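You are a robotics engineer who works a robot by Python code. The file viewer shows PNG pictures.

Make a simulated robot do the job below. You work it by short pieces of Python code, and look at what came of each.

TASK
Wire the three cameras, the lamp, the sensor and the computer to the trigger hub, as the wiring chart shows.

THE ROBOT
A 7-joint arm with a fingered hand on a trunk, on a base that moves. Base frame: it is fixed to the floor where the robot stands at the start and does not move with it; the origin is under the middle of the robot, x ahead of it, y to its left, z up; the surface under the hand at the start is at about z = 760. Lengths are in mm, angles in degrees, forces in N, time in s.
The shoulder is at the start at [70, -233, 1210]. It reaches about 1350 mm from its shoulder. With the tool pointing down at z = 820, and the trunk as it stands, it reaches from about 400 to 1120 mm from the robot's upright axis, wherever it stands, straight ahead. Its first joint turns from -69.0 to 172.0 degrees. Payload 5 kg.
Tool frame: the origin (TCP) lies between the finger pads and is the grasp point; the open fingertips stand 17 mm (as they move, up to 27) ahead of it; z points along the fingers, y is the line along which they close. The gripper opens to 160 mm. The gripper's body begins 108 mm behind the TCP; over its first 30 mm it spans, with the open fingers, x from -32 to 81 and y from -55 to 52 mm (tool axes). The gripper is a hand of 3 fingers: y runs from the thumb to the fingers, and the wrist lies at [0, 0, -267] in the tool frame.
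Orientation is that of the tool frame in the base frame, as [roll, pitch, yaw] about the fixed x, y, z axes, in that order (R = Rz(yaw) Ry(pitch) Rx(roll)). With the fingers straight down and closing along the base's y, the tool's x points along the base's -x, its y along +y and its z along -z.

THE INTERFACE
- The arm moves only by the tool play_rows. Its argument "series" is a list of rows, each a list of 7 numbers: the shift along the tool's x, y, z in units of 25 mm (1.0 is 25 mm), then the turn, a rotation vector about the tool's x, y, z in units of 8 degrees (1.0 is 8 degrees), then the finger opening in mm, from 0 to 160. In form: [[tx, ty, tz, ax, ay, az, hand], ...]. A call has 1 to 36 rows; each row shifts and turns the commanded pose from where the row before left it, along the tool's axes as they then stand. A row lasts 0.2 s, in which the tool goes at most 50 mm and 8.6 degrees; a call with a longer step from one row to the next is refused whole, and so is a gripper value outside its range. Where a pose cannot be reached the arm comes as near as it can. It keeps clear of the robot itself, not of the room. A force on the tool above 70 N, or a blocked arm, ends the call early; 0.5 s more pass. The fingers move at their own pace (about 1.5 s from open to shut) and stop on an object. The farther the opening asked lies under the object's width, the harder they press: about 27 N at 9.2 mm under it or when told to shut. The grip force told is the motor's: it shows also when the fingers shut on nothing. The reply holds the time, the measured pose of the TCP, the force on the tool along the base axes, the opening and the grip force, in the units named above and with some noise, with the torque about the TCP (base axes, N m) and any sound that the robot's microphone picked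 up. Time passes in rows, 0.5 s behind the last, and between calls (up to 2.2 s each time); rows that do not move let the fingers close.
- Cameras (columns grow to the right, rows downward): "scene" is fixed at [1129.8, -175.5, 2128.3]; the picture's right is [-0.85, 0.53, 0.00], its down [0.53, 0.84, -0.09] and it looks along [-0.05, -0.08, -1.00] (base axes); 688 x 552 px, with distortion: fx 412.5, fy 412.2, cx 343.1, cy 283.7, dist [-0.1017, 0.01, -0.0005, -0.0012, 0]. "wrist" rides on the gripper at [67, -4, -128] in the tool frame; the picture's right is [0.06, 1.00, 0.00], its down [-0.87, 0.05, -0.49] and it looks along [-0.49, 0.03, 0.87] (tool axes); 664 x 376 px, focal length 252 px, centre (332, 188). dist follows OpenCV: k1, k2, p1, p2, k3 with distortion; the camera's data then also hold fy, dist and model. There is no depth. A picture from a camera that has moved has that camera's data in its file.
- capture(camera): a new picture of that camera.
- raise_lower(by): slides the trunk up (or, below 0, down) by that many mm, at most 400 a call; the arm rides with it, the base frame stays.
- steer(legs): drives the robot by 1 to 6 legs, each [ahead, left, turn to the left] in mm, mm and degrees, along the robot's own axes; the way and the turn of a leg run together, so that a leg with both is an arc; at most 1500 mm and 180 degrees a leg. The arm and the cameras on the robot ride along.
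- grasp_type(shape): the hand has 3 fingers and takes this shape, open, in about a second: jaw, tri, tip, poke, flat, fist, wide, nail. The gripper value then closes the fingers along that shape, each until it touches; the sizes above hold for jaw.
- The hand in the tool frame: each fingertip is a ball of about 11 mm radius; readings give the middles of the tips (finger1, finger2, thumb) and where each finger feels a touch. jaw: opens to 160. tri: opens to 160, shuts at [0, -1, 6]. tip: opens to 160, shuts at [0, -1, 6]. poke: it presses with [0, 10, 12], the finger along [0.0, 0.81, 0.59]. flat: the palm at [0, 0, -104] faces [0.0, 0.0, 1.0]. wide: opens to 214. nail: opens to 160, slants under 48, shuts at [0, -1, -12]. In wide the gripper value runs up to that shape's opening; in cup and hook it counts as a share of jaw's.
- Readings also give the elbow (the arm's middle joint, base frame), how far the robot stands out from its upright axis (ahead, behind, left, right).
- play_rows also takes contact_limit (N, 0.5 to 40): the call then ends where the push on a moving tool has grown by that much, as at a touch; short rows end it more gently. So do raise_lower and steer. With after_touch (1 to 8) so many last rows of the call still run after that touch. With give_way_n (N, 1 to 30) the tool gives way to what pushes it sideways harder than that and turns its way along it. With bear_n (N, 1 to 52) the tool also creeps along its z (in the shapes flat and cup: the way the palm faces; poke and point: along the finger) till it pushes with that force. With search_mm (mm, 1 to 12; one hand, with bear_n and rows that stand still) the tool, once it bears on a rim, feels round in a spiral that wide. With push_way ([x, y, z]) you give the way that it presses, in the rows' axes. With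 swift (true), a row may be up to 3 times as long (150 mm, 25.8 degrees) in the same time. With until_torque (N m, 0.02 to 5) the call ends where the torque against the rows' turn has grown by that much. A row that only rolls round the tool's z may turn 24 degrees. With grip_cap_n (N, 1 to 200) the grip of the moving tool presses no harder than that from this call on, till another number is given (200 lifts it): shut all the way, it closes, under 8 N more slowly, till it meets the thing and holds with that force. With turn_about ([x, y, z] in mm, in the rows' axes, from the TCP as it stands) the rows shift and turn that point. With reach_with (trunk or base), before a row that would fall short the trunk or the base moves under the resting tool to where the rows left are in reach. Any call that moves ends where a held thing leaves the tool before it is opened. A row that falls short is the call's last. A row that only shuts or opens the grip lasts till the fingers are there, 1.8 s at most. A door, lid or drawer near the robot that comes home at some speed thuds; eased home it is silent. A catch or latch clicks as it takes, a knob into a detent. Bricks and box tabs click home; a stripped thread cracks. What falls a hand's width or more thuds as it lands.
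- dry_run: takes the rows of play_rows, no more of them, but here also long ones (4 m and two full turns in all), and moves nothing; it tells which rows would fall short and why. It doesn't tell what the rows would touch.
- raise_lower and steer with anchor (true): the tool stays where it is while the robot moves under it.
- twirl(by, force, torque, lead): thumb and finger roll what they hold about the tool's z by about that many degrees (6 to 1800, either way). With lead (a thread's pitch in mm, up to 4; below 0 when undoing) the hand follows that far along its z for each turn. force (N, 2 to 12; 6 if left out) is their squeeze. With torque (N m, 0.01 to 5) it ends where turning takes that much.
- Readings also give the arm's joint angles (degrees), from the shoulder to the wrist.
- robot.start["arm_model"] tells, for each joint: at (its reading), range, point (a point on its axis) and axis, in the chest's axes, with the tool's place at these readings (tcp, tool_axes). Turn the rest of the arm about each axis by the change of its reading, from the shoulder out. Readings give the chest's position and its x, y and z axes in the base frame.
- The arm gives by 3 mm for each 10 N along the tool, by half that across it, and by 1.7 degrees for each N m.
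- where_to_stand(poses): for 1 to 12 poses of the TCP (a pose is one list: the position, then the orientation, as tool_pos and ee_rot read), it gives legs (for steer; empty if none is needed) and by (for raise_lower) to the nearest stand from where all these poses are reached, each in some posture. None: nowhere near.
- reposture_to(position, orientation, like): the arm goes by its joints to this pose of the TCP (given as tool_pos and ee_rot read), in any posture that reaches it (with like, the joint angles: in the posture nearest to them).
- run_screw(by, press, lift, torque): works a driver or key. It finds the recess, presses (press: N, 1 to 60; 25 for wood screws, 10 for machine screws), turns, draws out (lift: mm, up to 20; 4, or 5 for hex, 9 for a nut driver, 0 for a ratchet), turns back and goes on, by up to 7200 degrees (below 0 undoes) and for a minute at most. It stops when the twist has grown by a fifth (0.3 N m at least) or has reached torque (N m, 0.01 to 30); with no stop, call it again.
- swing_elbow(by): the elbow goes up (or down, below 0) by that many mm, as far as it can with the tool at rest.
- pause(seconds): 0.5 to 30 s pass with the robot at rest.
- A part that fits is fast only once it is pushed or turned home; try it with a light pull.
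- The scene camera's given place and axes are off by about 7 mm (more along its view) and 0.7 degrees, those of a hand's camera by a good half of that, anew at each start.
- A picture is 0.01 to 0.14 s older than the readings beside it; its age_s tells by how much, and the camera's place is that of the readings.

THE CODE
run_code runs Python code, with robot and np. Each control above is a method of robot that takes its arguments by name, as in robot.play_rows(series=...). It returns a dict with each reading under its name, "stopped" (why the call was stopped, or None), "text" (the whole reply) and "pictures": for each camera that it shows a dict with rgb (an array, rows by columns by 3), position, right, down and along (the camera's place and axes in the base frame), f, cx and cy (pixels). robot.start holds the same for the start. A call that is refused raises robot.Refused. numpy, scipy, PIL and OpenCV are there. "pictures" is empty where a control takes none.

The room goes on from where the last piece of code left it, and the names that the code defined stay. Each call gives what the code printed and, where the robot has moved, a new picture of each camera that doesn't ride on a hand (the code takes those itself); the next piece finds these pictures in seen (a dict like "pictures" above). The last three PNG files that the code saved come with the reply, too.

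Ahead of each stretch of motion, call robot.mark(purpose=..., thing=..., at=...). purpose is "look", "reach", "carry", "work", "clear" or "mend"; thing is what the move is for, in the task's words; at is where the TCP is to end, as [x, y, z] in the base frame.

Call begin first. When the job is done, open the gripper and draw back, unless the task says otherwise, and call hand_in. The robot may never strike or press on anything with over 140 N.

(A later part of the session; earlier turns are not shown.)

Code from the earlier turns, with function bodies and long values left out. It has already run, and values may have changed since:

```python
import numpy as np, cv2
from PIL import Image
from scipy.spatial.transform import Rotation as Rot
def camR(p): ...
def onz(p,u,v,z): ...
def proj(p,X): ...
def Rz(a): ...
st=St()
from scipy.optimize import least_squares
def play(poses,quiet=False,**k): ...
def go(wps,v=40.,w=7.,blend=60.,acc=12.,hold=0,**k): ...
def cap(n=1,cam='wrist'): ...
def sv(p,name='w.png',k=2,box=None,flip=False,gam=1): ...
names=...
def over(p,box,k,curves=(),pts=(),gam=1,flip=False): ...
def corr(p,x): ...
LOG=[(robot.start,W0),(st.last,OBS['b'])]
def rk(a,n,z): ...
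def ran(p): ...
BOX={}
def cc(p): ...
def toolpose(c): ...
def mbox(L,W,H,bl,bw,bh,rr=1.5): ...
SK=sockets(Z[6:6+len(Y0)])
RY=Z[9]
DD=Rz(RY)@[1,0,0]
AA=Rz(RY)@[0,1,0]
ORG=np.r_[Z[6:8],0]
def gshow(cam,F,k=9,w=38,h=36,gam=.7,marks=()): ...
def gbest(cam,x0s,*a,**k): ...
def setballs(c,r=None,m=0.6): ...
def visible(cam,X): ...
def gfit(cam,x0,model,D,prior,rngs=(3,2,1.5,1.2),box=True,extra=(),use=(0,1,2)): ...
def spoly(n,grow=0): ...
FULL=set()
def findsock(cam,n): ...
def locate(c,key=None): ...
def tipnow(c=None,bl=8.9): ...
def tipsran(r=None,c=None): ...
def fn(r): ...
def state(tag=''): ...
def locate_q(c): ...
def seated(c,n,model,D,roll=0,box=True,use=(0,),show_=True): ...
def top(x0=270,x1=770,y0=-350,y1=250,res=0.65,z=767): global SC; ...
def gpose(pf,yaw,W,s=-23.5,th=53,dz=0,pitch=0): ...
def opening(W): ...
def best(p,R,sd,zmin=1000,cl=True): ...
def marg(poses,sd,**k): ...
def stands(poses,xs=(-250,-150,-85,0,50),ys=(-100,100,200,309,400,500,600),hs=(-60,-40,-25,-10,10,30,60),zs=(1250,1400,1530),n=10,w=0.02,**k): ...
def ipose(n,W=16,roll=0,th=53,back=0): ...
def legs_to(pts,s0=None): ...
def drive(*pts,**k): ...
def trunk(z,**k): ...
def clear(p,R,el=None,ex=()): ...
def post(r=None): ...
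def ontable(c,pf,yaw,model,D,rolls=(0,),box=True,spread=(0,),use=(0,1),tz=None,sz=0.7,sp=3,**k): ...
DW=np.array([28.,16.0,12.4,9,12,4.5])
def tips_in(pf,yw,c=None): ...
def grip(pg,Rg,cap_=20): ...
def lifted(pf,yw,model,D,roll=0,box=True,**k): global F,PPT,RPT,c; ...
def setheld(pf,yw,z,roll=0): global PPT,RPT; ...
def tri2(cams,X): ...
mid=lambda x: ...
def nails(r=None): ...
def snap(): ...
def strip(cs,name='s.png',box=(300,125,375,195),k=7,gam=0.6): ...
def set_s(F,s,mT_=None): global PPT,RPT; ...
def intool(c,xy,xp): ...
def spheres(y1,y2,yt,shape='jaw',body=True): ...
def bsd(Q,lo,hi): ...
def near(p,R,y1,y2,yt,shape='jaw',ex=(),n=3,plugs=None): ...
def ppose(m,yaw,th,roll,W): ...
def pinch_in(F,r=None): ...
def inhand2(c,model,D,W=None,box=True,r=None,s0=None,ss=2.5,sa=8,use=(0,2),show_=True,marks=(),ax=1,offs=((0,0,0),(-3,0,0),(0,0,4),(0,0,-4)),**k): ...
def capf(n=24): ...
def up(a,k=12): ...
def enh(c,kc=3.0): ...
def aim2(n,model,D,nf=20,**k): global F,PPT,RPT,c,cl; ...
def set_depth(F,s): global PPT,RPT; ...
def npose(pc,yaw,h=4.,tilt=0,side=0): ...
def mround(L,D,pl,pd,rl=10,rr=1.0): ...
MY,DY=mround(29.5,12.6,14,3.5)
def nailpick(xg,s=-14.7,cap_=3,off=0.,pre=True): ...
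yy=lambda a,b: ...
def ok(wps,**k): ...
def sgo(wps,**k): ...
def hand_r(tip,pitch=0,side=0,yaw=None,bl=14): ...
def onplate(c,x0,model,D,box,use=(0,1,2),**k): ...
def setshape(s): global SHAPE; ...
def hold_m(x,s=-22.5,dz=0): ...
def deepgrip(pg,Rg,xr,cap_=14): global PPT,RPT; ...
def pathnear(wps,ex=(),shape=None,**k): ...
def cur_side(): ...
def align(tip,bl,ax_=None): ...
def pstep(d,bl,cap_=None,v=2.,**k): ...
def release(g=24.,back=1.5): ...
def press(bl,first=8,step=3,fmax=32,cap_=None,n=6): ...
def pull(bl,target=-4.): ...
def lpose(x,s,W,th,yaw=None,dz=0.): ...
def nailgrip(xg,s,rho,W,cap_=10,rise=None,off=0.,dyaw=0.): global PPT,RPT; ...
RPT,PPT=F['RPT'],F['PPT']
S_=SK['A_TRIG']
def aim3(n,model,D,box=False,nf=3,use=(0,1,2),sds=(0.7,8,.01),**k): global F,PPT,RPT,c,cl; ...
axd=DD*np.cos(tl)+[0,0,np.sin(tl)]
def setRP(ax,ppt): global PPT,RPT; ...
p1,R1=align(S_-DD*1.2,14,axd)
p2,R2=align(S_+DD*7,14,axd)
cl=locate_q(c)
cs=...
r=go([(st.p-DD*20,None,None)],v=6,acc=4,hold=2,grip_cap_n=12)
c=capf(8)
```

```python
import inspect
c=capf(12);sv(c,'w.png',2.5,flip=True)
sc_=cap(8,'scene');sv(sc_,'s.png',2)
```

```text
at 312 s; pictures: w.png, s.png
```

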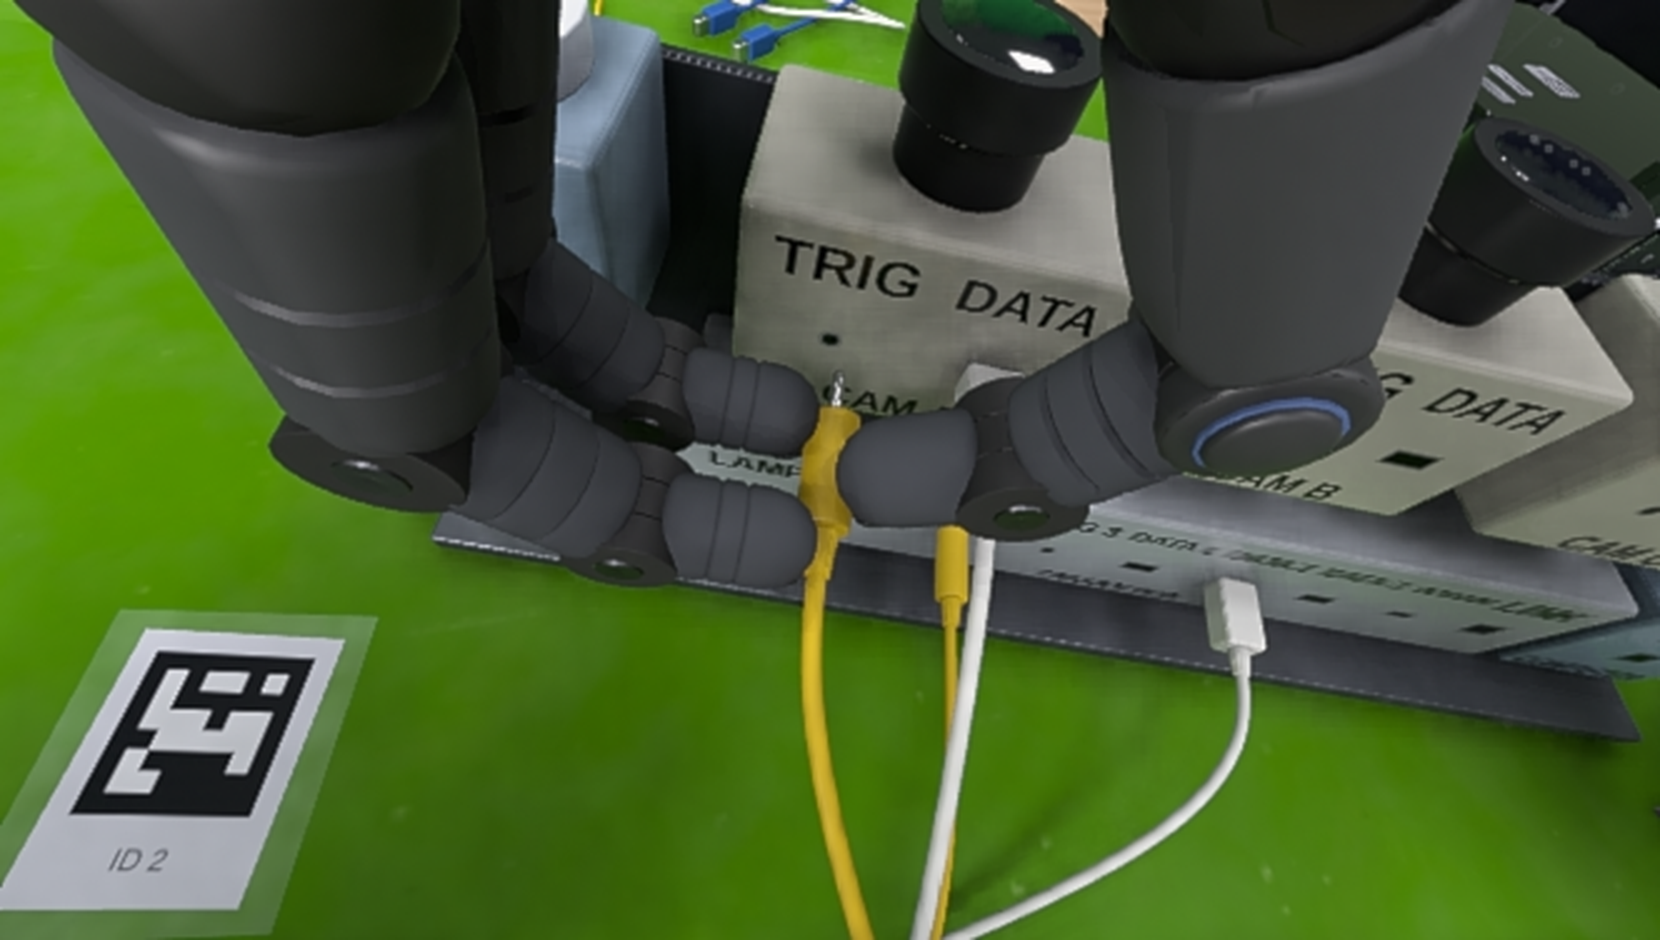

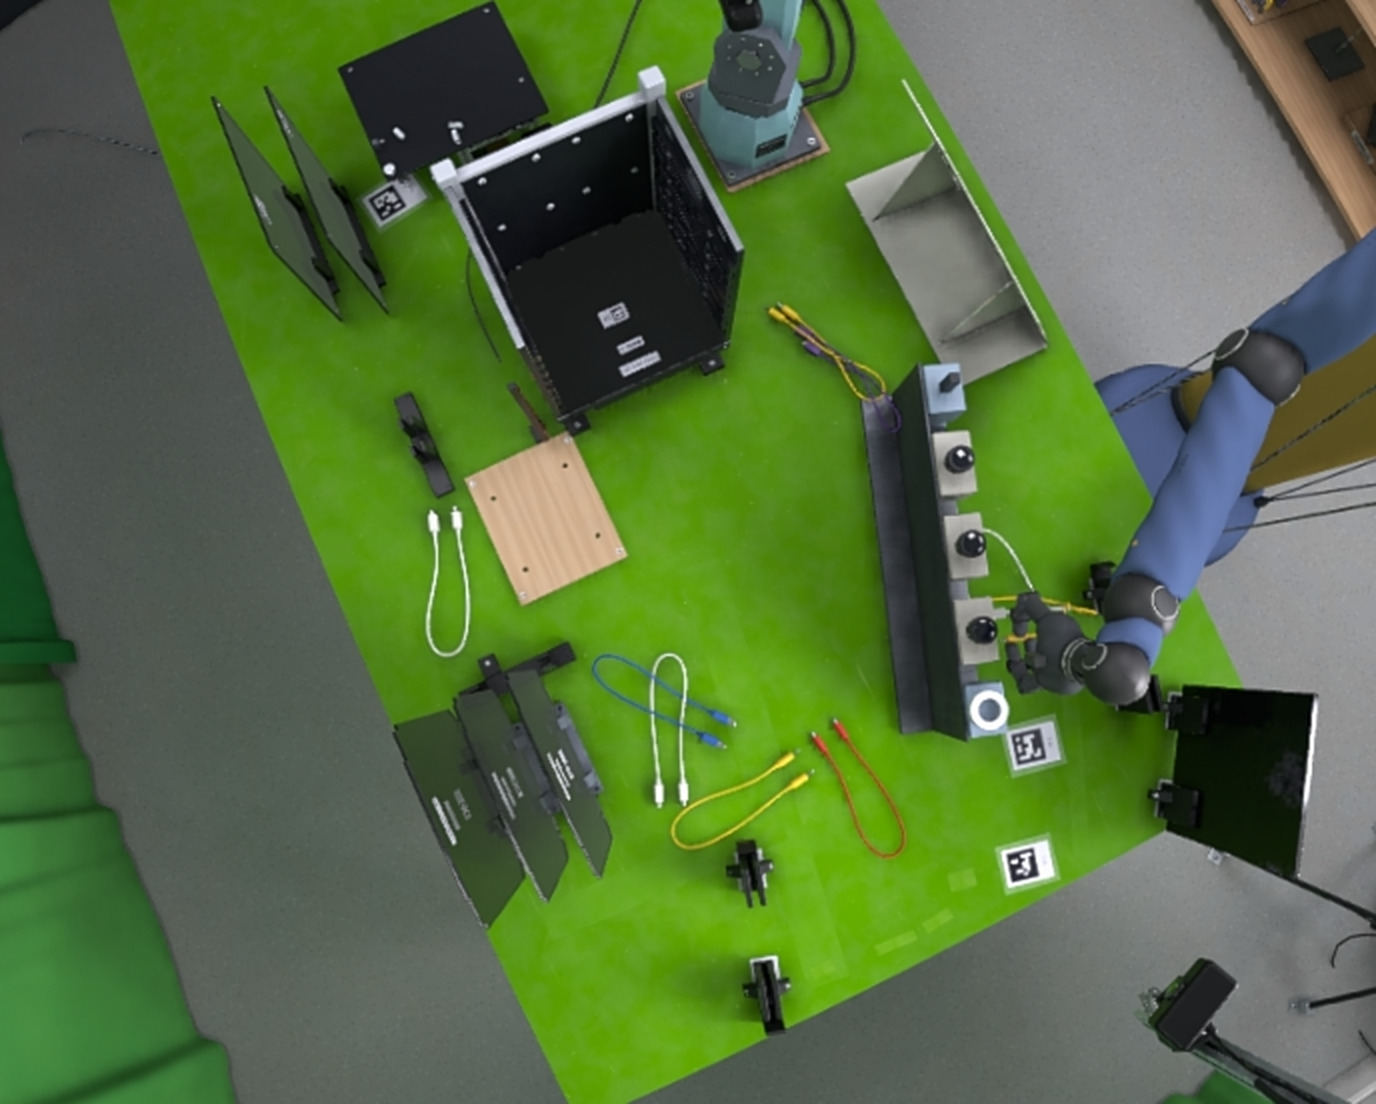

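```python
SKR={n:ran(p) for n,p in SK.items()}
ORG0,RY0=ORG.copy(),RY
BOXR={k:(ran(BOX[k][0]),BOX[k][1]) for k in BOX if k in('rack','sensrod') or k.startswith('lens')}
def setrack(ox,oy,ry):
    global ORG,RY,AA,DD
    ORG=np.array([ox,oy,0.]);RY=ry;DD=Rz(ry)@[1,0,0.];AA=Rz(ry)@[0,1,0.]
    for n,q in SKR.items(): SK[n]=rk(*q)
    for k,(q,h) in BOXR.items(): BOX[k]=(rk(*q),h,Rz(ry))
def fitrack(cs,Ms=None,sd=(1.0,0.08),verbose=True):
    """cs: pictures; refit x,y,yaw of the rack, each picture with a small pose error of its own"""
    vs=[cc(c_) for c_ in cs]
    if Ms is None: Ms=[{n:u for n,u in ((n,findsock(v,n)) for n in names if n not in FULL) if u is not None} for v in vs]
    def f(x):
        o=np.array([x[0],x[1],0]);R=Rz(x[2]);res=[]
        for i,(v,M) in enumerate(zip(vs,Ms)):
            e=x[3+6*i:9+6*i];cm=corr(v,e);P=[o+R@[-SKR[n][1],SKR[n][0],SKR[n][2]] for n in M]
            res+=[e[:3]/sd[0],e[3:]/sd[1],((proj(cm,P)-np.array(list(M.values())))/0.2).ravel()]
        return np.concatenate(res)
    so=least_squares(f,np.r_[ORG[:2],RY,np.zeros(6*len(cs))],loss='soft_l1');x=so.x
    if verbose: print('rack',x[:3],'from start',(np.r_[x[:2],0]-ORG0)@np.c_[AA,DD],x[2]-RY0,[list(M) for M in Ms],'e',x[3:],'res',np.abs(so.fun).max()*.2)
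    setrack(*x[:3]);return x
px=dict(A_TRIG=(830,339),B_DATA=(1409,459),H_T3=(1047,549),H_D1=(1137,567),H_D3=(1315,599),H_SENS=(1400,614),H_LINK=(1481,629),PC=(1637,658))
M={n:np.array([664-X/2.5-.5,376-Y/2.5-.5]) for n,(X,Y) in px.items()}
fitrack([c],[M]);fitrack([c])
cl=locate(c)
print(ran(toolpose(cl)[0]),st.last['fingertips'],st.last.get('touch'))
for n in ['A_TRIG','POWER','OUT']: print(n,SK[n],SK[n]-(ORG0+Rz(RY0)@[-SKR[n][1],SKR[n][0],SKR[n][2]]))
```

```text
rack [676.38 -64.99 -26.42] from start [ 3.86 11.34] -2.2757405924539746 [['A_TRIG', 'B_DATA', 'H_T3', 'H_D1', 'H_D3', 'H_SENS', 'H_LINK', 'PC']] e [ 0.1  -0.29  0.55 -0.   -0.12 -0.04] res 0.7051669369786282
rack [676.25 -64.78 -26.42] from start [ 4.44 10.98] -2.2837810934497256 [['A_TRIG', 'B_DATA', 'H_T3', 'H_D1', 'H_D3', 'H_SENS', 'H_LINK']] e [ 0.08 -0.22  0.4  -0.   -0.04 -0.02] res 0.0928103705503151
sockets ['A_TRIG', 'B_DATA', 'H_T3', 'H_D1', 'H_D3', 'H_SENS', 'H_LINK'] shift [ 0.1  -0.22  0.44 -0.   -0.05 -0.02] res 0.0943589448819182
[143.28  44.39 902.98] [[15.6, 9.9, -11.3], [-15.4, 12.2, -10.8], [-0.2, -14.6, -13.7]] [[8.7, 2.8, -0.9], [-12.2, 3.3, -4.0], [-4.3, -6.9, -3.2]]
A_TRIG [741.77  67.07 906.49] [17.11 -3.42  0.  ]
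POWER [783.26 150.55 906.49] [20.47 -5.    0.  ]
OUT [ 569.35 -279.91  906.49] [3.15 3.18 0.  ]
at 312 s; pictures: none, as the robot has not moved
```

```python
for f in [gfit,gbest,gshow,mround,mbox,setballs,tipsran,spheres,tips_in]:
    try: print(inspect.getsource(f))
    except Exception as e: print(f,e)
print(DY,DW)
c=capf(24);sv(c,'w.png',12,box=(290,135,370,255),flip=True)
```

```text
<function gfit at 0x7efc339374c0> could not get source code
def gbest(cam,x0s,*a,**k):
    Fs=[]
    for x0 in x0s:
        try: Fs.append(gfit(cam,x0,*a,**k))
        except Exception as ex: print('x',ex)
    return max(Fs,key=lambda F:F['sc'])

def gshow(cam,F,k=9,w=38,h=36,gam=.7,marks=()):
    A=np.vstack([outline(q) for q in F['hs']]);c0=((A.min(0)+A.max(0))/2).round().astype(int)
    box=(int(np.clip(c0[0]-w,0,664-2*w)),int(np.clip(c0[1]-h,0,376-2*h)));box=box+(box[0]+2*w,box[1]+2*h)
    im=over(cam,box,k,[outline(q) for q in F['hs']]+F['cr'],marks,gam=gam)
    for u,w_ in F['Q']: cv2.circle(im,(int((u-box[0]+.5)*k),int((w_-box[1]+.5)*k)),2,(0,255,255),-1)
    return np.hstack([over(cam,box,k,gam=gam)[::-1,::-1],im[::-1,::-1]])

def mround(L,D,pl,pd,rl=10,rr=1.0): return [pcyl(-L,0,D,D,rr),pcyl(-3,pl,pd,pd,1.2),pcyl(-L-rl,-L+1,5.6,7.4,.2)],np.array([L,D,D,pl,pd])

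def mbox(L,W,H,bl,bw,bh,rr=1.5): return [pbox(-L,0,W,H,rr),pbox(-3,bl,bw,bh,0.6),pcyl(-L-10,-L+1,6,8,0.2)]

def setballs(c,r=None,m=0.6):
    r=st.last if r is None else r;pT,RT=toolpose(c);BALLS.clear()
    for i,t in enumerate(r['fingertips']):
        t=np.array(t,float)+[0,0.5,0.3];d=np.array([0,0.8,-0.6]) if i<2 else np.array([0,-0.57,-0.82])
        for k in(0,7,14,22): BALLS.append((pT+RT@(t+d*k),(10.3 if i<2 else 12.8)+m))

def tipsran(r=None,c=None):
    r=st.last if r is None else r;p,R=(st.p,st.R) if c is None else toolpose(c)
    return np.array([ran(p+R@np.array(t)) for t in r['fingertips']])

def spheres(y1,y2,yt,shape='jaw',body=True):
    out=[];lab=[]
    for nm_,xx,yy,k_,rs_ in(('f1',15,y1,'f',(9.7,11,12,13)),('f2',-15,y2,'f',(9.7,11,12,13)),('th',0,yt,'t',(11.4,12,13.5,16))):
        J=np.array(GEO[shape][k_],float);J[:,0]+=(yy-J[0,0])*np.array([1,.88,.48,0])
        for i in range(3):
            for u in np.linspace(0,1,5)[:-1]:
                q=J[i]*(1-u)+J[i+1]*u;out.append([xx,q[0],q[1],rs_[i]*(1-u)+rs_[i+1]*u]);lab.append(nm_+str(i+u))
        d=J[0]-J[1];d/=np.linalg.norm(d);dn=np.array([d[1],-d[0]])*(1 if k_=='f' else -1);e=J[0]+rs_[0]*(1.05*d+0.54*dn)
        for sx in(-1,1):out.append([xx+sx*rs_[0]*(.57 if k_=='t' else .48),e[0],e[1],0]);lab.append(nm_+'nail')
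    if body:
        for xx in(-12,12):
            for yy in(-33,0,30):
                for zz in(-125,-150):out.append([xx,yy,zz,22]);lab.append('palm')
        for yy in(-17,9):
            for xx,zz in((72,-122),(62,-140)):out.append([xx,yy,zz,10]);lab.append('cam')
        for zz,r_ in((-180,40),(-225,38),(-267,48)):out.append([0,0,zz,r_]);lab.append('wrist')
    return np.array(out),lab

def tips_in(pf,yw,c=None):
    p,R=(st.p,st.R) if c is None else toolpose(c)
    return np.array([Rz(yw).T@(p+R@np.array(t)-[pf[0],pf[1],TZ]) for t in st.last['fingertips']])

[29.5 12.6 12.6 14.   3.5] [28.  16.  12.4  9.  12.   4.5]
at 312 s; pictures: w.png
```

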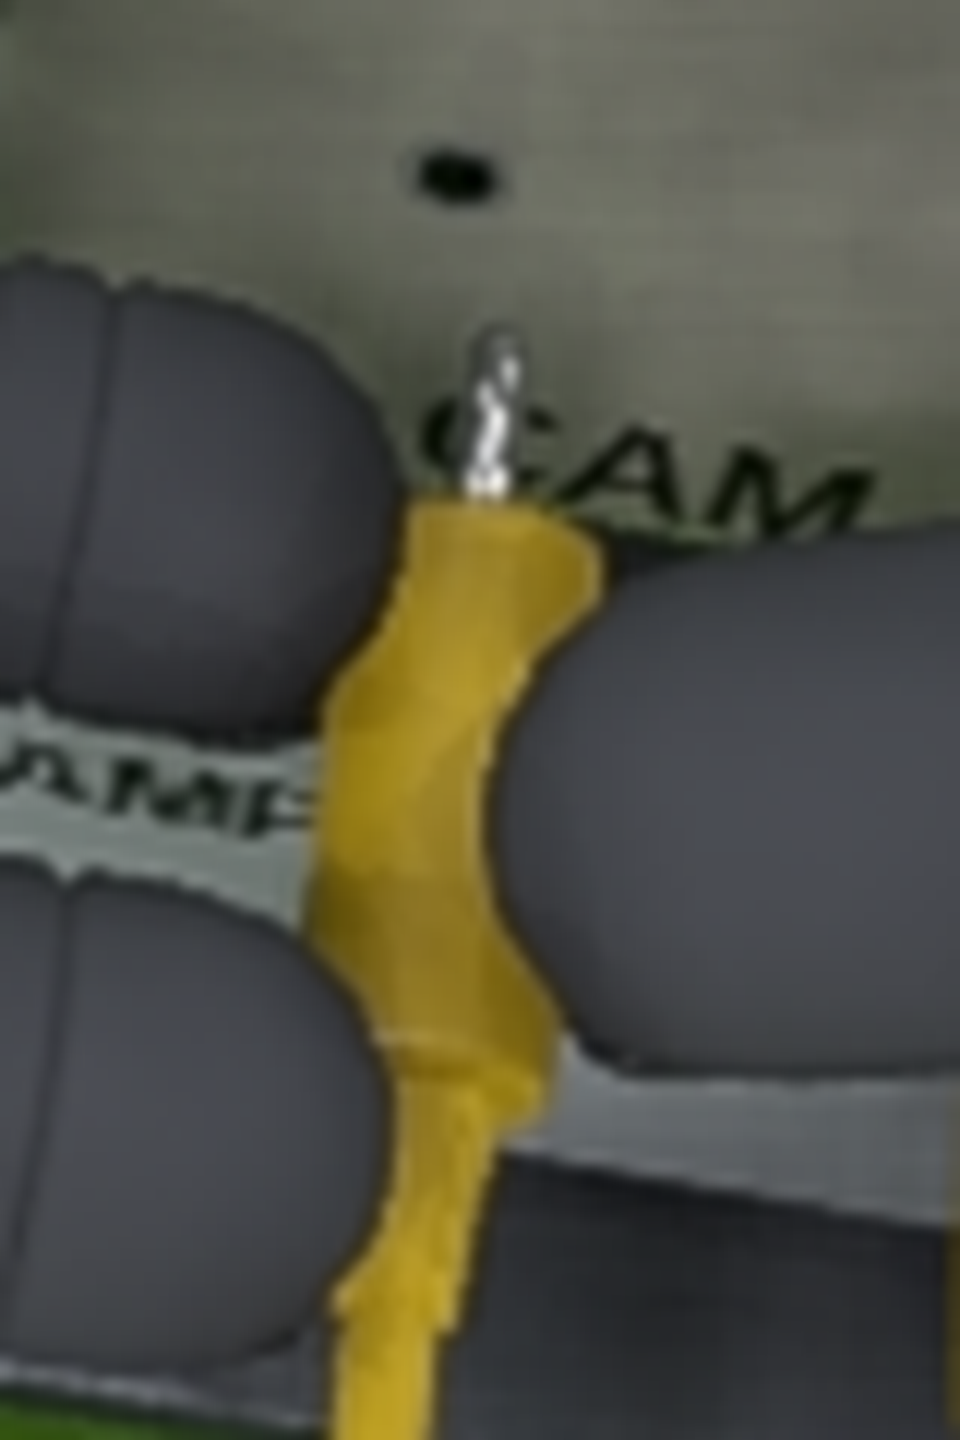

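```python
print(RPT,PPT)
cl=locate(c);vg=cc(cl);pT,RT=toolpose(cl)
def ray(cam,uv):
    d=camR(cam)@np.array([(uv[0]-cam['cx'])/cam['f'],(uv[1]-cam['cy'])/cam['f'],1.]);return d/np.linalg.norm(d)
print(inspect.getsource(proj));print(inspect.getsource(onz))
PPT=PPT-RPT[:,0]*6
aim3('A_TRIG',MY,DY,sds=(3,8,.01),nf=12)
print(ran(pT),Rot.from_matrix(RT).as_euler('xyz',degrees=True))
```

```text
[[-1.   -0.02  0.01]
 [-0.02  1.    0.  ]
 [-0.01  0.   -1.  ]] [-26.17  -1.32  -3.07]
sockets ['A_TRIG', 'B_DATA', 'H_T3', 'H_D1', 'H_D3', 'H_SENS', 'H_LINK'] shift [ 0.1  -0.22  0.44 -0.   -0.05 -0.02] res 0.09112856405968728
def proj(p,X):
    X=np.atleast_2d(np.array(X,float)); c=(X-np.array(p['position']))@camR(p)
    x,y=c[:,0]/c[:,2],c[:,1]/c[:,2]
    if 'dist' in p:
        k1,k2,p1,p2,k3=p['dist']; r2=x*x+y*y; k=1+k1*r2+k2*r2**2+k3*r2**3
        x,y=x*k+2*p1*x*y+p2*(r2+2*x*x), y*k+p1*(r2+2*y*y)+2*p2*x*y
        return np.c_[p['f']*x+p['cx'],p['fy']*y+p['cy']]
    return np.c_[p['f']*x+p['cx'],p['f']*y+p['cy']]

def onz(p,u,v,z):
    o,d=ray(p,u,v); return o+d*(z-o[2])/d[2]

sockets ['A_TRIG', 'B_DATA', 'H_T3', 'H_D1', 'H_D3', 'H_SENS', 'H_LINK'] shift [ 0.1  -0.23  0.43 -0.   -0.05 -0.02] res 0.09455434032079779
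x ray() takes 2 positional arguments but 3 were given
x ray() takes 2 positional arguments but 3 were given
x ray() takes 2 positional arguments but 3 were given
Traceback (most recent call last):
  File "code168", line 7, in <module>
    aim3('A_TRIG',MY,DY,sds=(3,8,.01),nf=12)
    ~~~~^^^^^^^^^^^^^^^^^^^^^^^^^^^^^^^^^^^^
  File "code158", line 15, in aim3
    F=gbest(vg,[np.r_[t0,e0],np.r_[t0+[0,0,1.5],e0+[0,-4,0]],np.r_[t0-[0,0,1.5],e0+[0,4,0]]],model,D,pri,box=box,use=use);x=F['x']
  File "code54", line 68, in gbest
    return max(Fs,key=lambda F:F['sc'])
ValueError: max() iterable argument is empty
at 312 s; pictures: w.png
```

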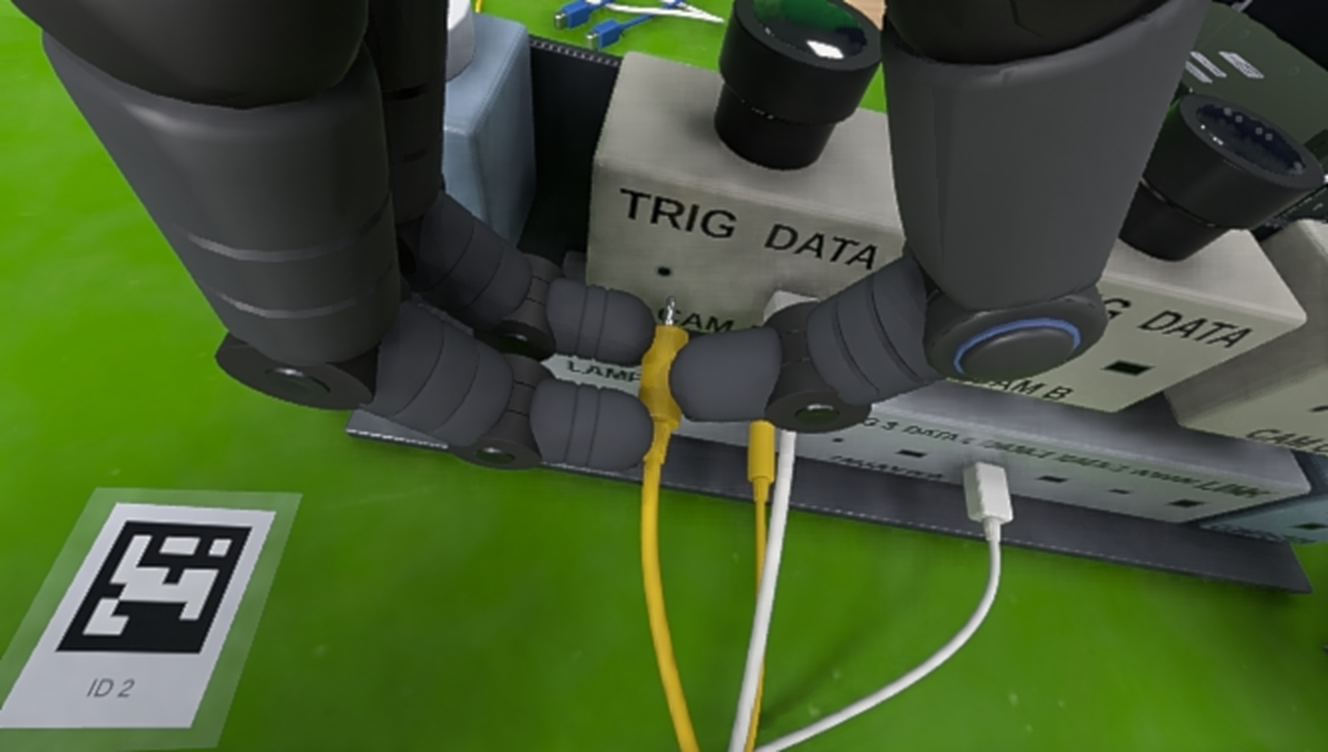

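```python
def ray(p,u,v):
    x,y=(u-p['cx'])/p['f'],(v-p['cy'])/p.get('fy',p['f'])
    if 'dist' in p:
        K=np.array([[p['f'],0,p['cx']],[0,p['fy'],p['cy']],[0,0,1.]])
        x,y=cv2.undistortPointsIter(np.array([[[u,v]]],float),K,np.array(p['dist'],float),None,None,(3,30,1e-9))[0,0]
    d=camR(p)@np.array([x,y,1.]);return np.array(p['position'],float),d/np.linalg.norm(d)
import types
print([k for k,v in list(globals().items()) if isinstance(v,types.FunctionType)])
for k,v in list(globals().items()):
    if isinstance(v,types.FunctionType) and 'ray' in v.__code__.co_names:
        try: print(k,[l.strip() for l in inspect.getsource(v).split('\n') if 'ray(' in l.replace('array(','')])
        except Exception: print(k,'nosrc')
print(proj(sc_,onz(sc_,100,100,760)))
print(PPT)
aim3('A_TRIG',MY,DY,sds=(3,8,.01),nf=12)
print(ran(pT),Rot.from_matrix(RT).as_euler('xyz',degrees=True))
```

```text
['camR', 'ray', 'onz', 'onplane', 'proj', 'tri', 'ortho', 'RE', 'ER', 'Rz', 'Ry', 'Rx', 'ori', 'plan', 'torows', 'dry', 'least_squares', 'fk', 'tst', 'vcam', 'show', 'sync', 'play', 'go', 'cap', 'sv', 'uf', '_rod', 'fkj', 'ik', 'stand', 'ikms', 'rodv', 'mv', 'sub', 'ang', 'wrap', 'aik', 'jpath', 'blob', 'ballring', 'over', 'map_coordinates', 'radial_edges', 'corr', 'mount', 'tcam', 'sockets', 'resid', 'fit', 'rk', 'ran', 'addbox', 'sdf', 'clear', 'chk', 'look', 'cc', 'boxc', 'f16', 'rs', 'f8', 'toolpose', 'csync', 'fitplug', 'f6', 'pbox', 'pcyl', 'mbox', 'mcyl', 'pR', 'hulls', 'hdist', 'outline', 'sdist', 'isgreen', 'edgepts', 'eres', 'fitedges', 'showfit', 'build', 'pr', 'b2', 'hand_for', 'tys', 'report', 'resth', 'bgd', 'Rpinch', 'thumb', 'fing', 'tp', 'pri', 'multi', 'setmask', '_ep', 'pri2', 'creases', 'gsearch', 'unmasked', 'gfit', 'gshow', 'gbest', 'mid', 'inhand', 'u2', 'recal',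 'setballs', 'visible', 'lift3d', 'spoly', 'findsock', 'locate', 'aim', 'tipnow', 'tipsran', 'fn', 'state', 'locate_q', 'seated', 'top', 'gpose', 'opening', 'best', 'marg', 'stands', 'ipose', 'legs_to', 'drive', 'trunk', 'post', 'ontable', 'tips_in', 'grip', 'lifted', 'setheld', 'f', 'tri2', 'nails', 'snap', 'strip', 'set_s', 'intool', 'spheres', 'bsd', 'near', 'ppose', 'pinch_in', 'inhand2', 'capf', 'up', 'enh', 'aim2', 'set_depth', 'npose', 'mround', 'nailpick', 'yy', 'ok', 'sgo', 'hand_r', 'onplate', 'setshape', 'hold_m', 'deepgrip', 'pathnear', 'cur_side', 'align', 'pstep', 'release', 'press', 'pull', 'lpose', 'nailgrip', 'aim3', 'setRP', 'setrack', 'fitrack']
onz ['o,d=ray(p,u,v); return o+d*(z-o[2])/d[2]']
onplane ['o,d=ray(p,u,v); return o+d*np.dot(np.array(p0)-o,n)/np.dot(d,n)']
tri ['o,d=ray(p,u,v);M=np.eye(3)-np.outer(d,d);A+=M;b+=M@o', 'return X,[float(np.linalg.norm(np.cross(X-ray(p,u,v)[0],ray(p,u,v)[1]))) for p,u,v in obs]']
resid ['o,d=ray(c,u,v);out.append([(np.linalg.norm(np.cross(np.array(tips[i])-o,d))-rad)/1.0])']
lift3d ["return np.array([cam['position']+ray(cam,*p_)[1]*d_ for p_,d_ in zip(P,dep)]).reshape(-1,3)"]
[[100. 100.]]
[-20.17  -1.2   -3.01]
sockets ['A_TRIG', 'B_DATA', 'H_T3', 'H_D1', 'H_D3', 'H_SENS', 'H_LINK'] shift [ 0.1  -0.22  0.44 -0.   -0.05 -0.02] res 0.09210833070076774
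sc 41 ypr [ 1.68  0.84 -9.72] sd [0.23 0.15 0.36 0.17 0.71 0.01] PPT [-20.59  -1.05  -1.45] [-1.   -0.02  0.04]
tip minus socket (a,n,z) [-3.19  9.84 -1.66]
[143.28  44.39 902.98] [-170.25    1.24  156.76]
at 312 s; pictures: w.png, f.png
```

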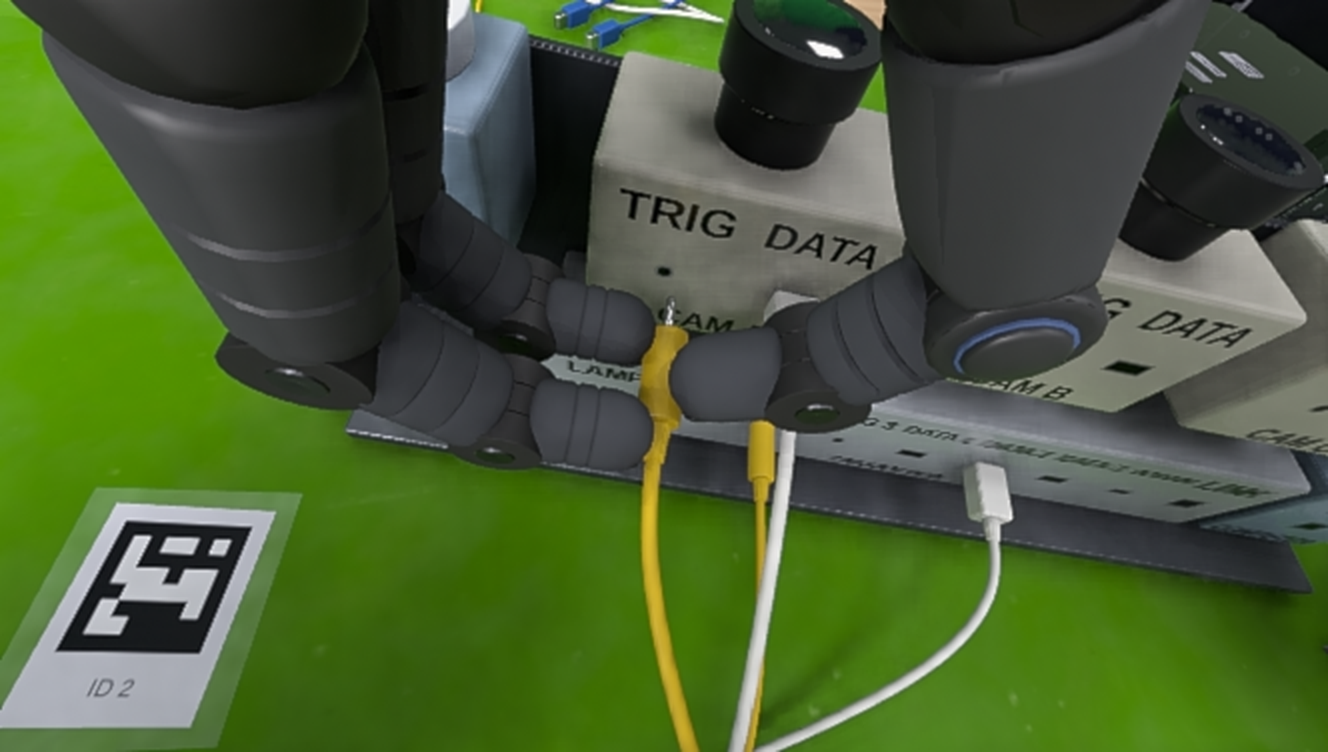

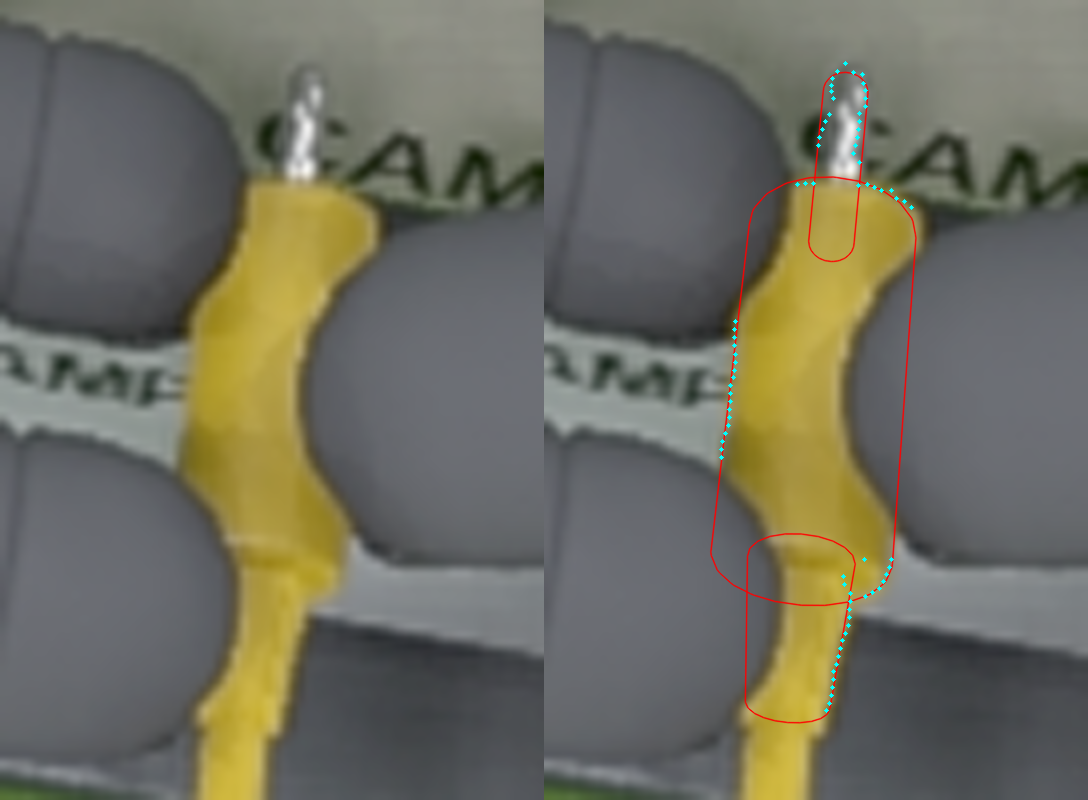

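```python
def rayplan(n,uv,R,bl,cl_=None):
    """returns p(lam): hand place (for turn R) with socket n on the line of sight of pixel uv, lam beyond the fitted tip"""
    cl_=cl if cl_ is None else cl_
    vg=cc(cl_);pT,RT=toolpose(cl_);o,d=ray(vg,*uv);oT,dT=RT.T@(o-pT),RT.T@d
    l0=(PPT+RPT[:,0]*bl-oT)@dT
    return (lambda lam: SK[n]-R@(oT+dT*(l0+lam))),oT,dT,l0
_,Rq=align(SK['A_TRIG'],14)
Rq=Rz(-1.68)@st.R
pf,oT,dT,l0=rayplan('A_TRIG',(328.0,226.3),Rq,14)
print(l0,oT+dT*l0,PPT+RPT[:,0]*14,ran(pf(5)),ran(pf(0)),ran(pf(-5)),ran(st.p))
ft=np.array(st.last['fingertips'])
for p_ in (pf(5),pf(0),pf(0)+DD*6,pf(-4)): print(near(p_,Rq,ft[0,1],ft[1,1],ft[2,1],'nail',n=4))
print(ok([(pf(5),Rq,None),(pf(-5),Rq,None)]),st.g)
```

```text
162.11257176700127 [-35.04  -1.72  -1.24] [-34.57  -1.33  -0.89] [148.29  38.2  908.04] [147.79  35.02 904.22] [147.3   31.85 900.39] [143.28  44.39 902.98]
[(11.4, 'A_DATA', 'th0.75'), (13.6, 'tops', 'f21.0'), (24.9, 'lens240', 'f22.0'), (32.9, 'lens124', 'f20.0')]
[(6.6, 'A_DATA', 'th0.75'), (10.5, 'tops', 'f21.0'), (21.7, 'lens240', 'f22.0'), (31.9, 'lens124', 'f20.0')]
[(4.5, 'tops', 'f21.0'), (5.4, 'A_DATA', 'th0.75'), (15.7, 'lens240', 'f22.0'), (27.4, 'lens124', 'th1.5')]
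[(3.0, 'A_DATA', 'th0.75'), (7.9, 'tops', 'f21.0'), (19.1, 'lens240', 'f22.0'), (30.9, 'lens124', 'th1.5')]
2 clear (38, 'lens124') | every row is in reach
True 0.0
at 312 s; pictures: scene
```

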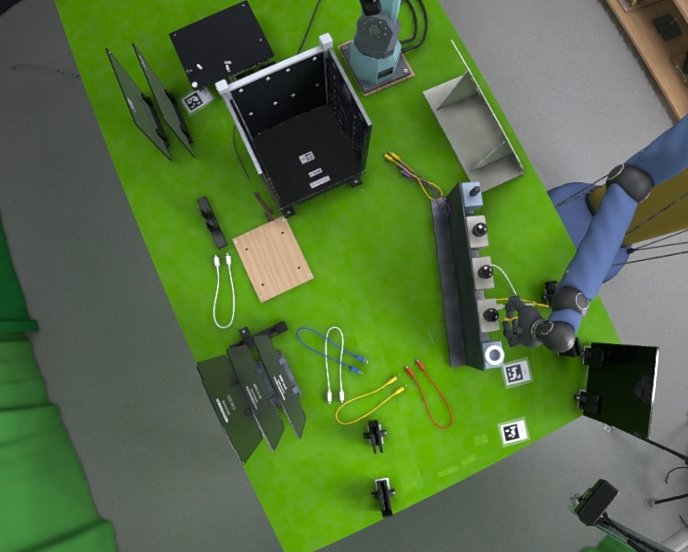

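```python
S_=SK['A_TRIG'].copy()
robot.mark(purpose='mend',thing='yellow lead plug to CAM A TRIG',at=[float(v) for v in pf(0)+DD*7])
r=go([(pf(4),Rq,None)],v=5,acc=3,hold=2,quiet=True);print(fn(r))
def zoom(c_,uv,w=40,h=50,k=10,name='w.png',marks=(),gam=.8):
    u0,v0=int(np.clip(uv[0]-w,0,664-2*w)),int(np.clip(uv[1]-h,0,376-2*h));box=(u0,v0,u0+2*w,v0+2*h)
    im=over(c_,box,k,[],marks,gam=gam)[::-1,::-1]
    if name: Image.fromarray(im).save(name)
    return im
c=capf(8);cl=locate(c);vg=cc(cl);print(proj(vg,S_),findsock(vg,'A_TRIG'),ran(toolpose(cl)[0]),ran(st.p))
zoom(c,(328,215))
```

```text
[-0.01 -0.35 -0.09]
sockets ['B_DATA', 'H_T3', 'H_D1', 'H_D3', 'H_SENS', 'H_LINK'] shift [ 1.34 -0.16  0.53  0.03 -0.07 -0.05] res 0.18858395896941718
[[328.09 227.65]] None [147.93  38.59 906.99] [148.19  37.56 907.28]
at 314 s; pictures: scene, w.png
```

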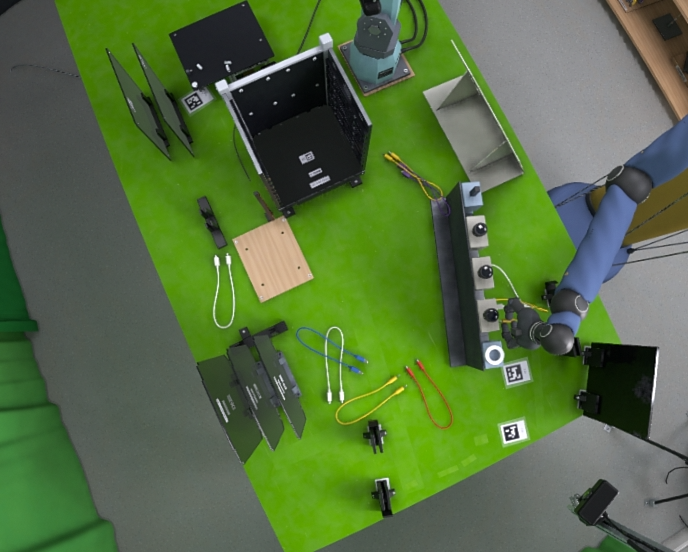

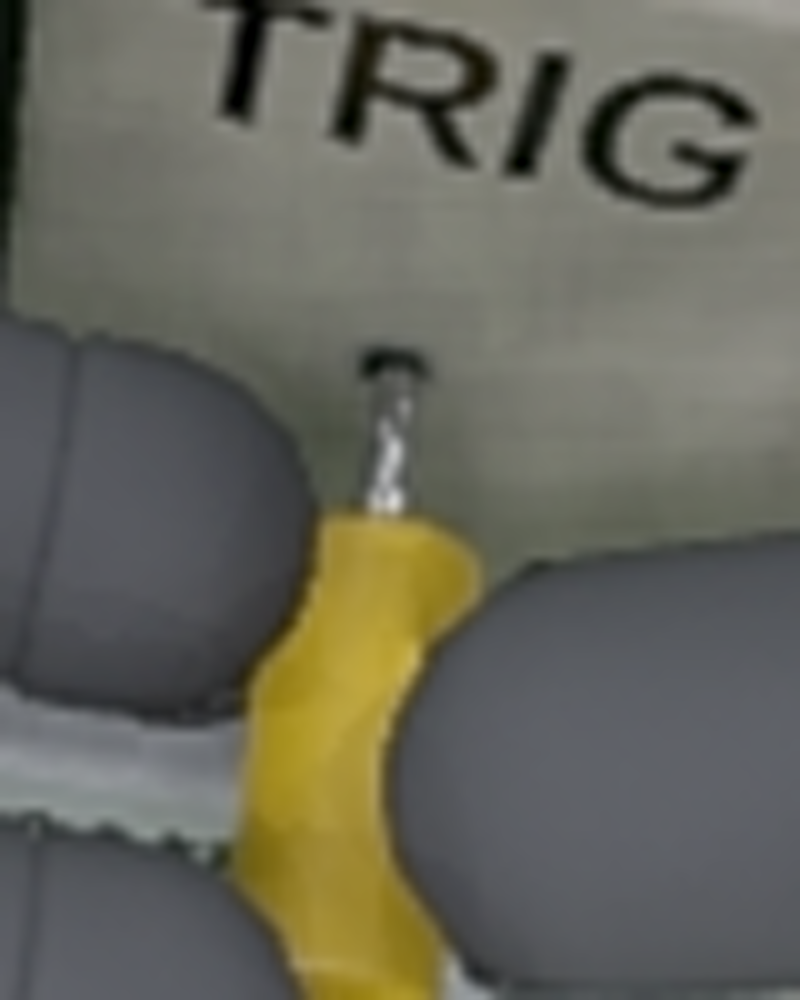

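```python
dW=st.R@dT;upv=np.cross(dW,st.R[:,1]);upv*=np.sign(upv[2]);print(dW,upv)
p0=st.p+upv*0.6
r=play([(p0+dW*0.6*i,st.R,0.) for i in range(0,16)],contact_limit=1.0,quiet=True);print(fn(r),r['time_s'],ran(r['tool_pos']),ran(p0))
c=capf(6);cl=locate(c);vg=cc(cl);print(proj(vg,S_),ran(toolpose(cl)[0]),r.get('touch'))
zoom(c,(328,215))
```

```text
[ 0.52 -0.37 -0.77] [ 0.75 -0.23  0.62]
[-0.36 -0.18 -0.8 ] 317.0 [146.9   32.86 901.1 ] [148.26  37.1  907.65]
sockets ['A_TRIG', 'B_DATA', 'H_T1', 'H_T3', 'H_D1', 'H_D3', 'H_SENS', 'H_LINK'] shift [-0.27 -0.3   0.48  0.1  -0.02  0.08] res 1.553437284565291
[[328.99 225.61]] [146.69  31.41 900.62] [[8.3, 3.6, -1.2], [-12.2, 4.3, -3.2], [-3.6, -7.7, -3.3]]
at 317 s; pictures: scene, w.png
```

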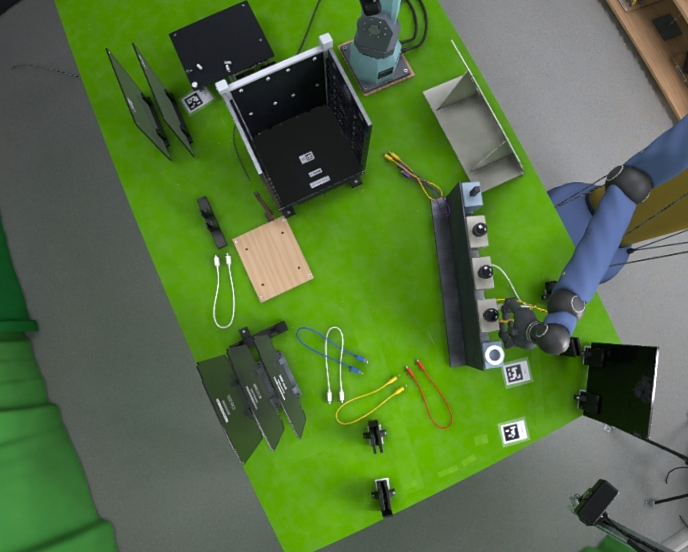

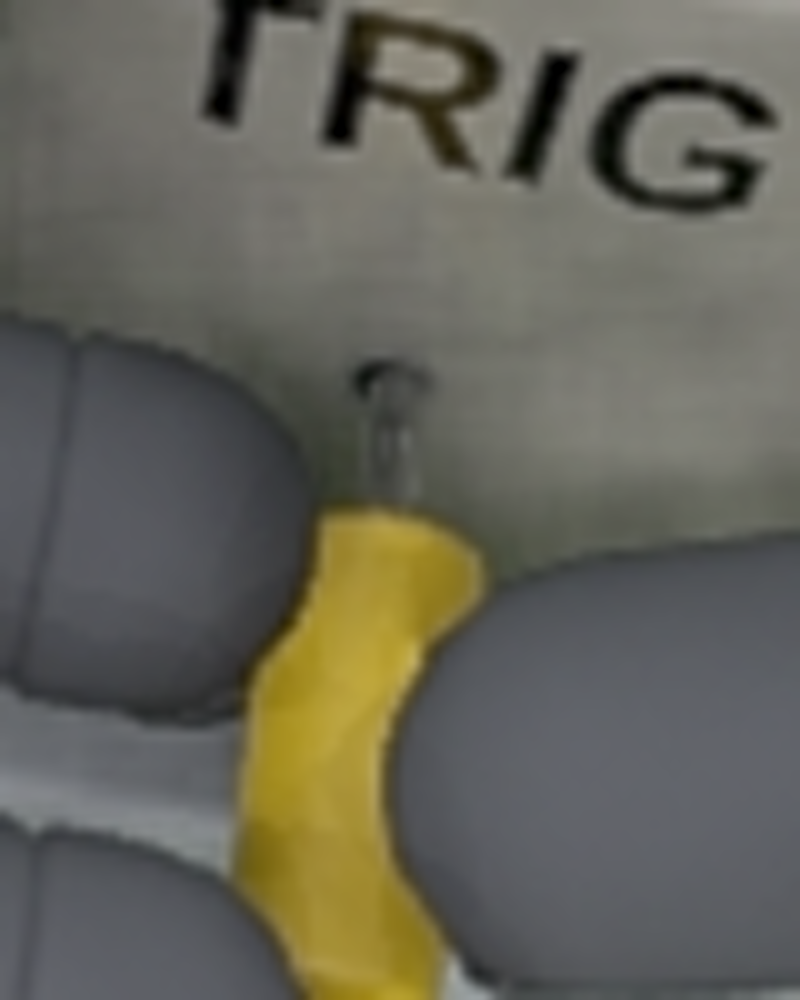

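```python
p0=st.p.copy()
r=play([(p0+DD*0.75*i+[0,0,.15*i],st.R,0.) for i in (1,2,3,4,4,4)],contact_limit=3.0,quiet=True);print(fn(r),r['time_s'],ran(r['tool_pos']),ran(st.p))
FULL.add('A_TRIG')
c=capf(6);cl=locate(c);vg=cc(cl);print(proj(vg,S_),ran(toolpose(cl)[0]),r.get('touch'))
zoom(c,(328,215))
```

```text
time_s: 318.1
tool_pos: [714.2, 81.2, 901.4]
ee_rot: [-170.1, 1.4, 155.1]
wrist_force: [-1.1, 0.1, -2.1]
moment: [0.01, 0.02, 0.01]
width: 0.7
finger_force: 8.7
shape: nail
fingertips: [[15.1, 9.8, -10.3], [-15.4, 12.2, -10.8], [-0.2, -14.6, -13.7]]
touch: [[8.7, 2.8, -1.1], [-10.6, 4.1, -2.7], [-5.4, -6.1, -3.0]]
joint angles: [32.4, -5.0, -21.3, 72.2, -2.4, -110.0, -42.5]
elbow: [249.0, -67.2, 1076.7]
joints allow a turn about the tool's z of: [260.0, -120.0]
trunk travel left (down, up): [-921.0, 19.0]
robot x, y, heading: [-151.4, 103.6, -0.1]
stands out: [935.0, 280.0, 280.0, 310.0]
chest position: [-142.2, 101.9, 1530.2]
chest axes: [[1.0, -0.0012, -0.0045], [0.0012, 1.0, 0.0015], [0.0045, -0.0015, 1.0]]
stopped in row 3: the force on the tool changed by as much as was asked; the commanded pose now lies on the row's line, as far along as the tool got
[-0.4   1.03 -2.1 ] 318.1 [147.61  30.98 901.4 ] [147.61  30.98 901.4 ]
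sockets ['B_DATA', 'H_T1', 'H_T3', 'H_D1', 'H_D3', 'H_SENS', 'H_LINK'] shift [ 0.77 -0.33  1.26  0.01  0.03 -0.01] res 0.059709348176710364
[[327.77 224.74]] [147.45  30.59 900.21] [[8.7, 2.8, -1.1], [-10.6, 4.1, -2.7], [-5.4, -6.1, -3.0]]
at 318 s; pictures: scene, w.png
```

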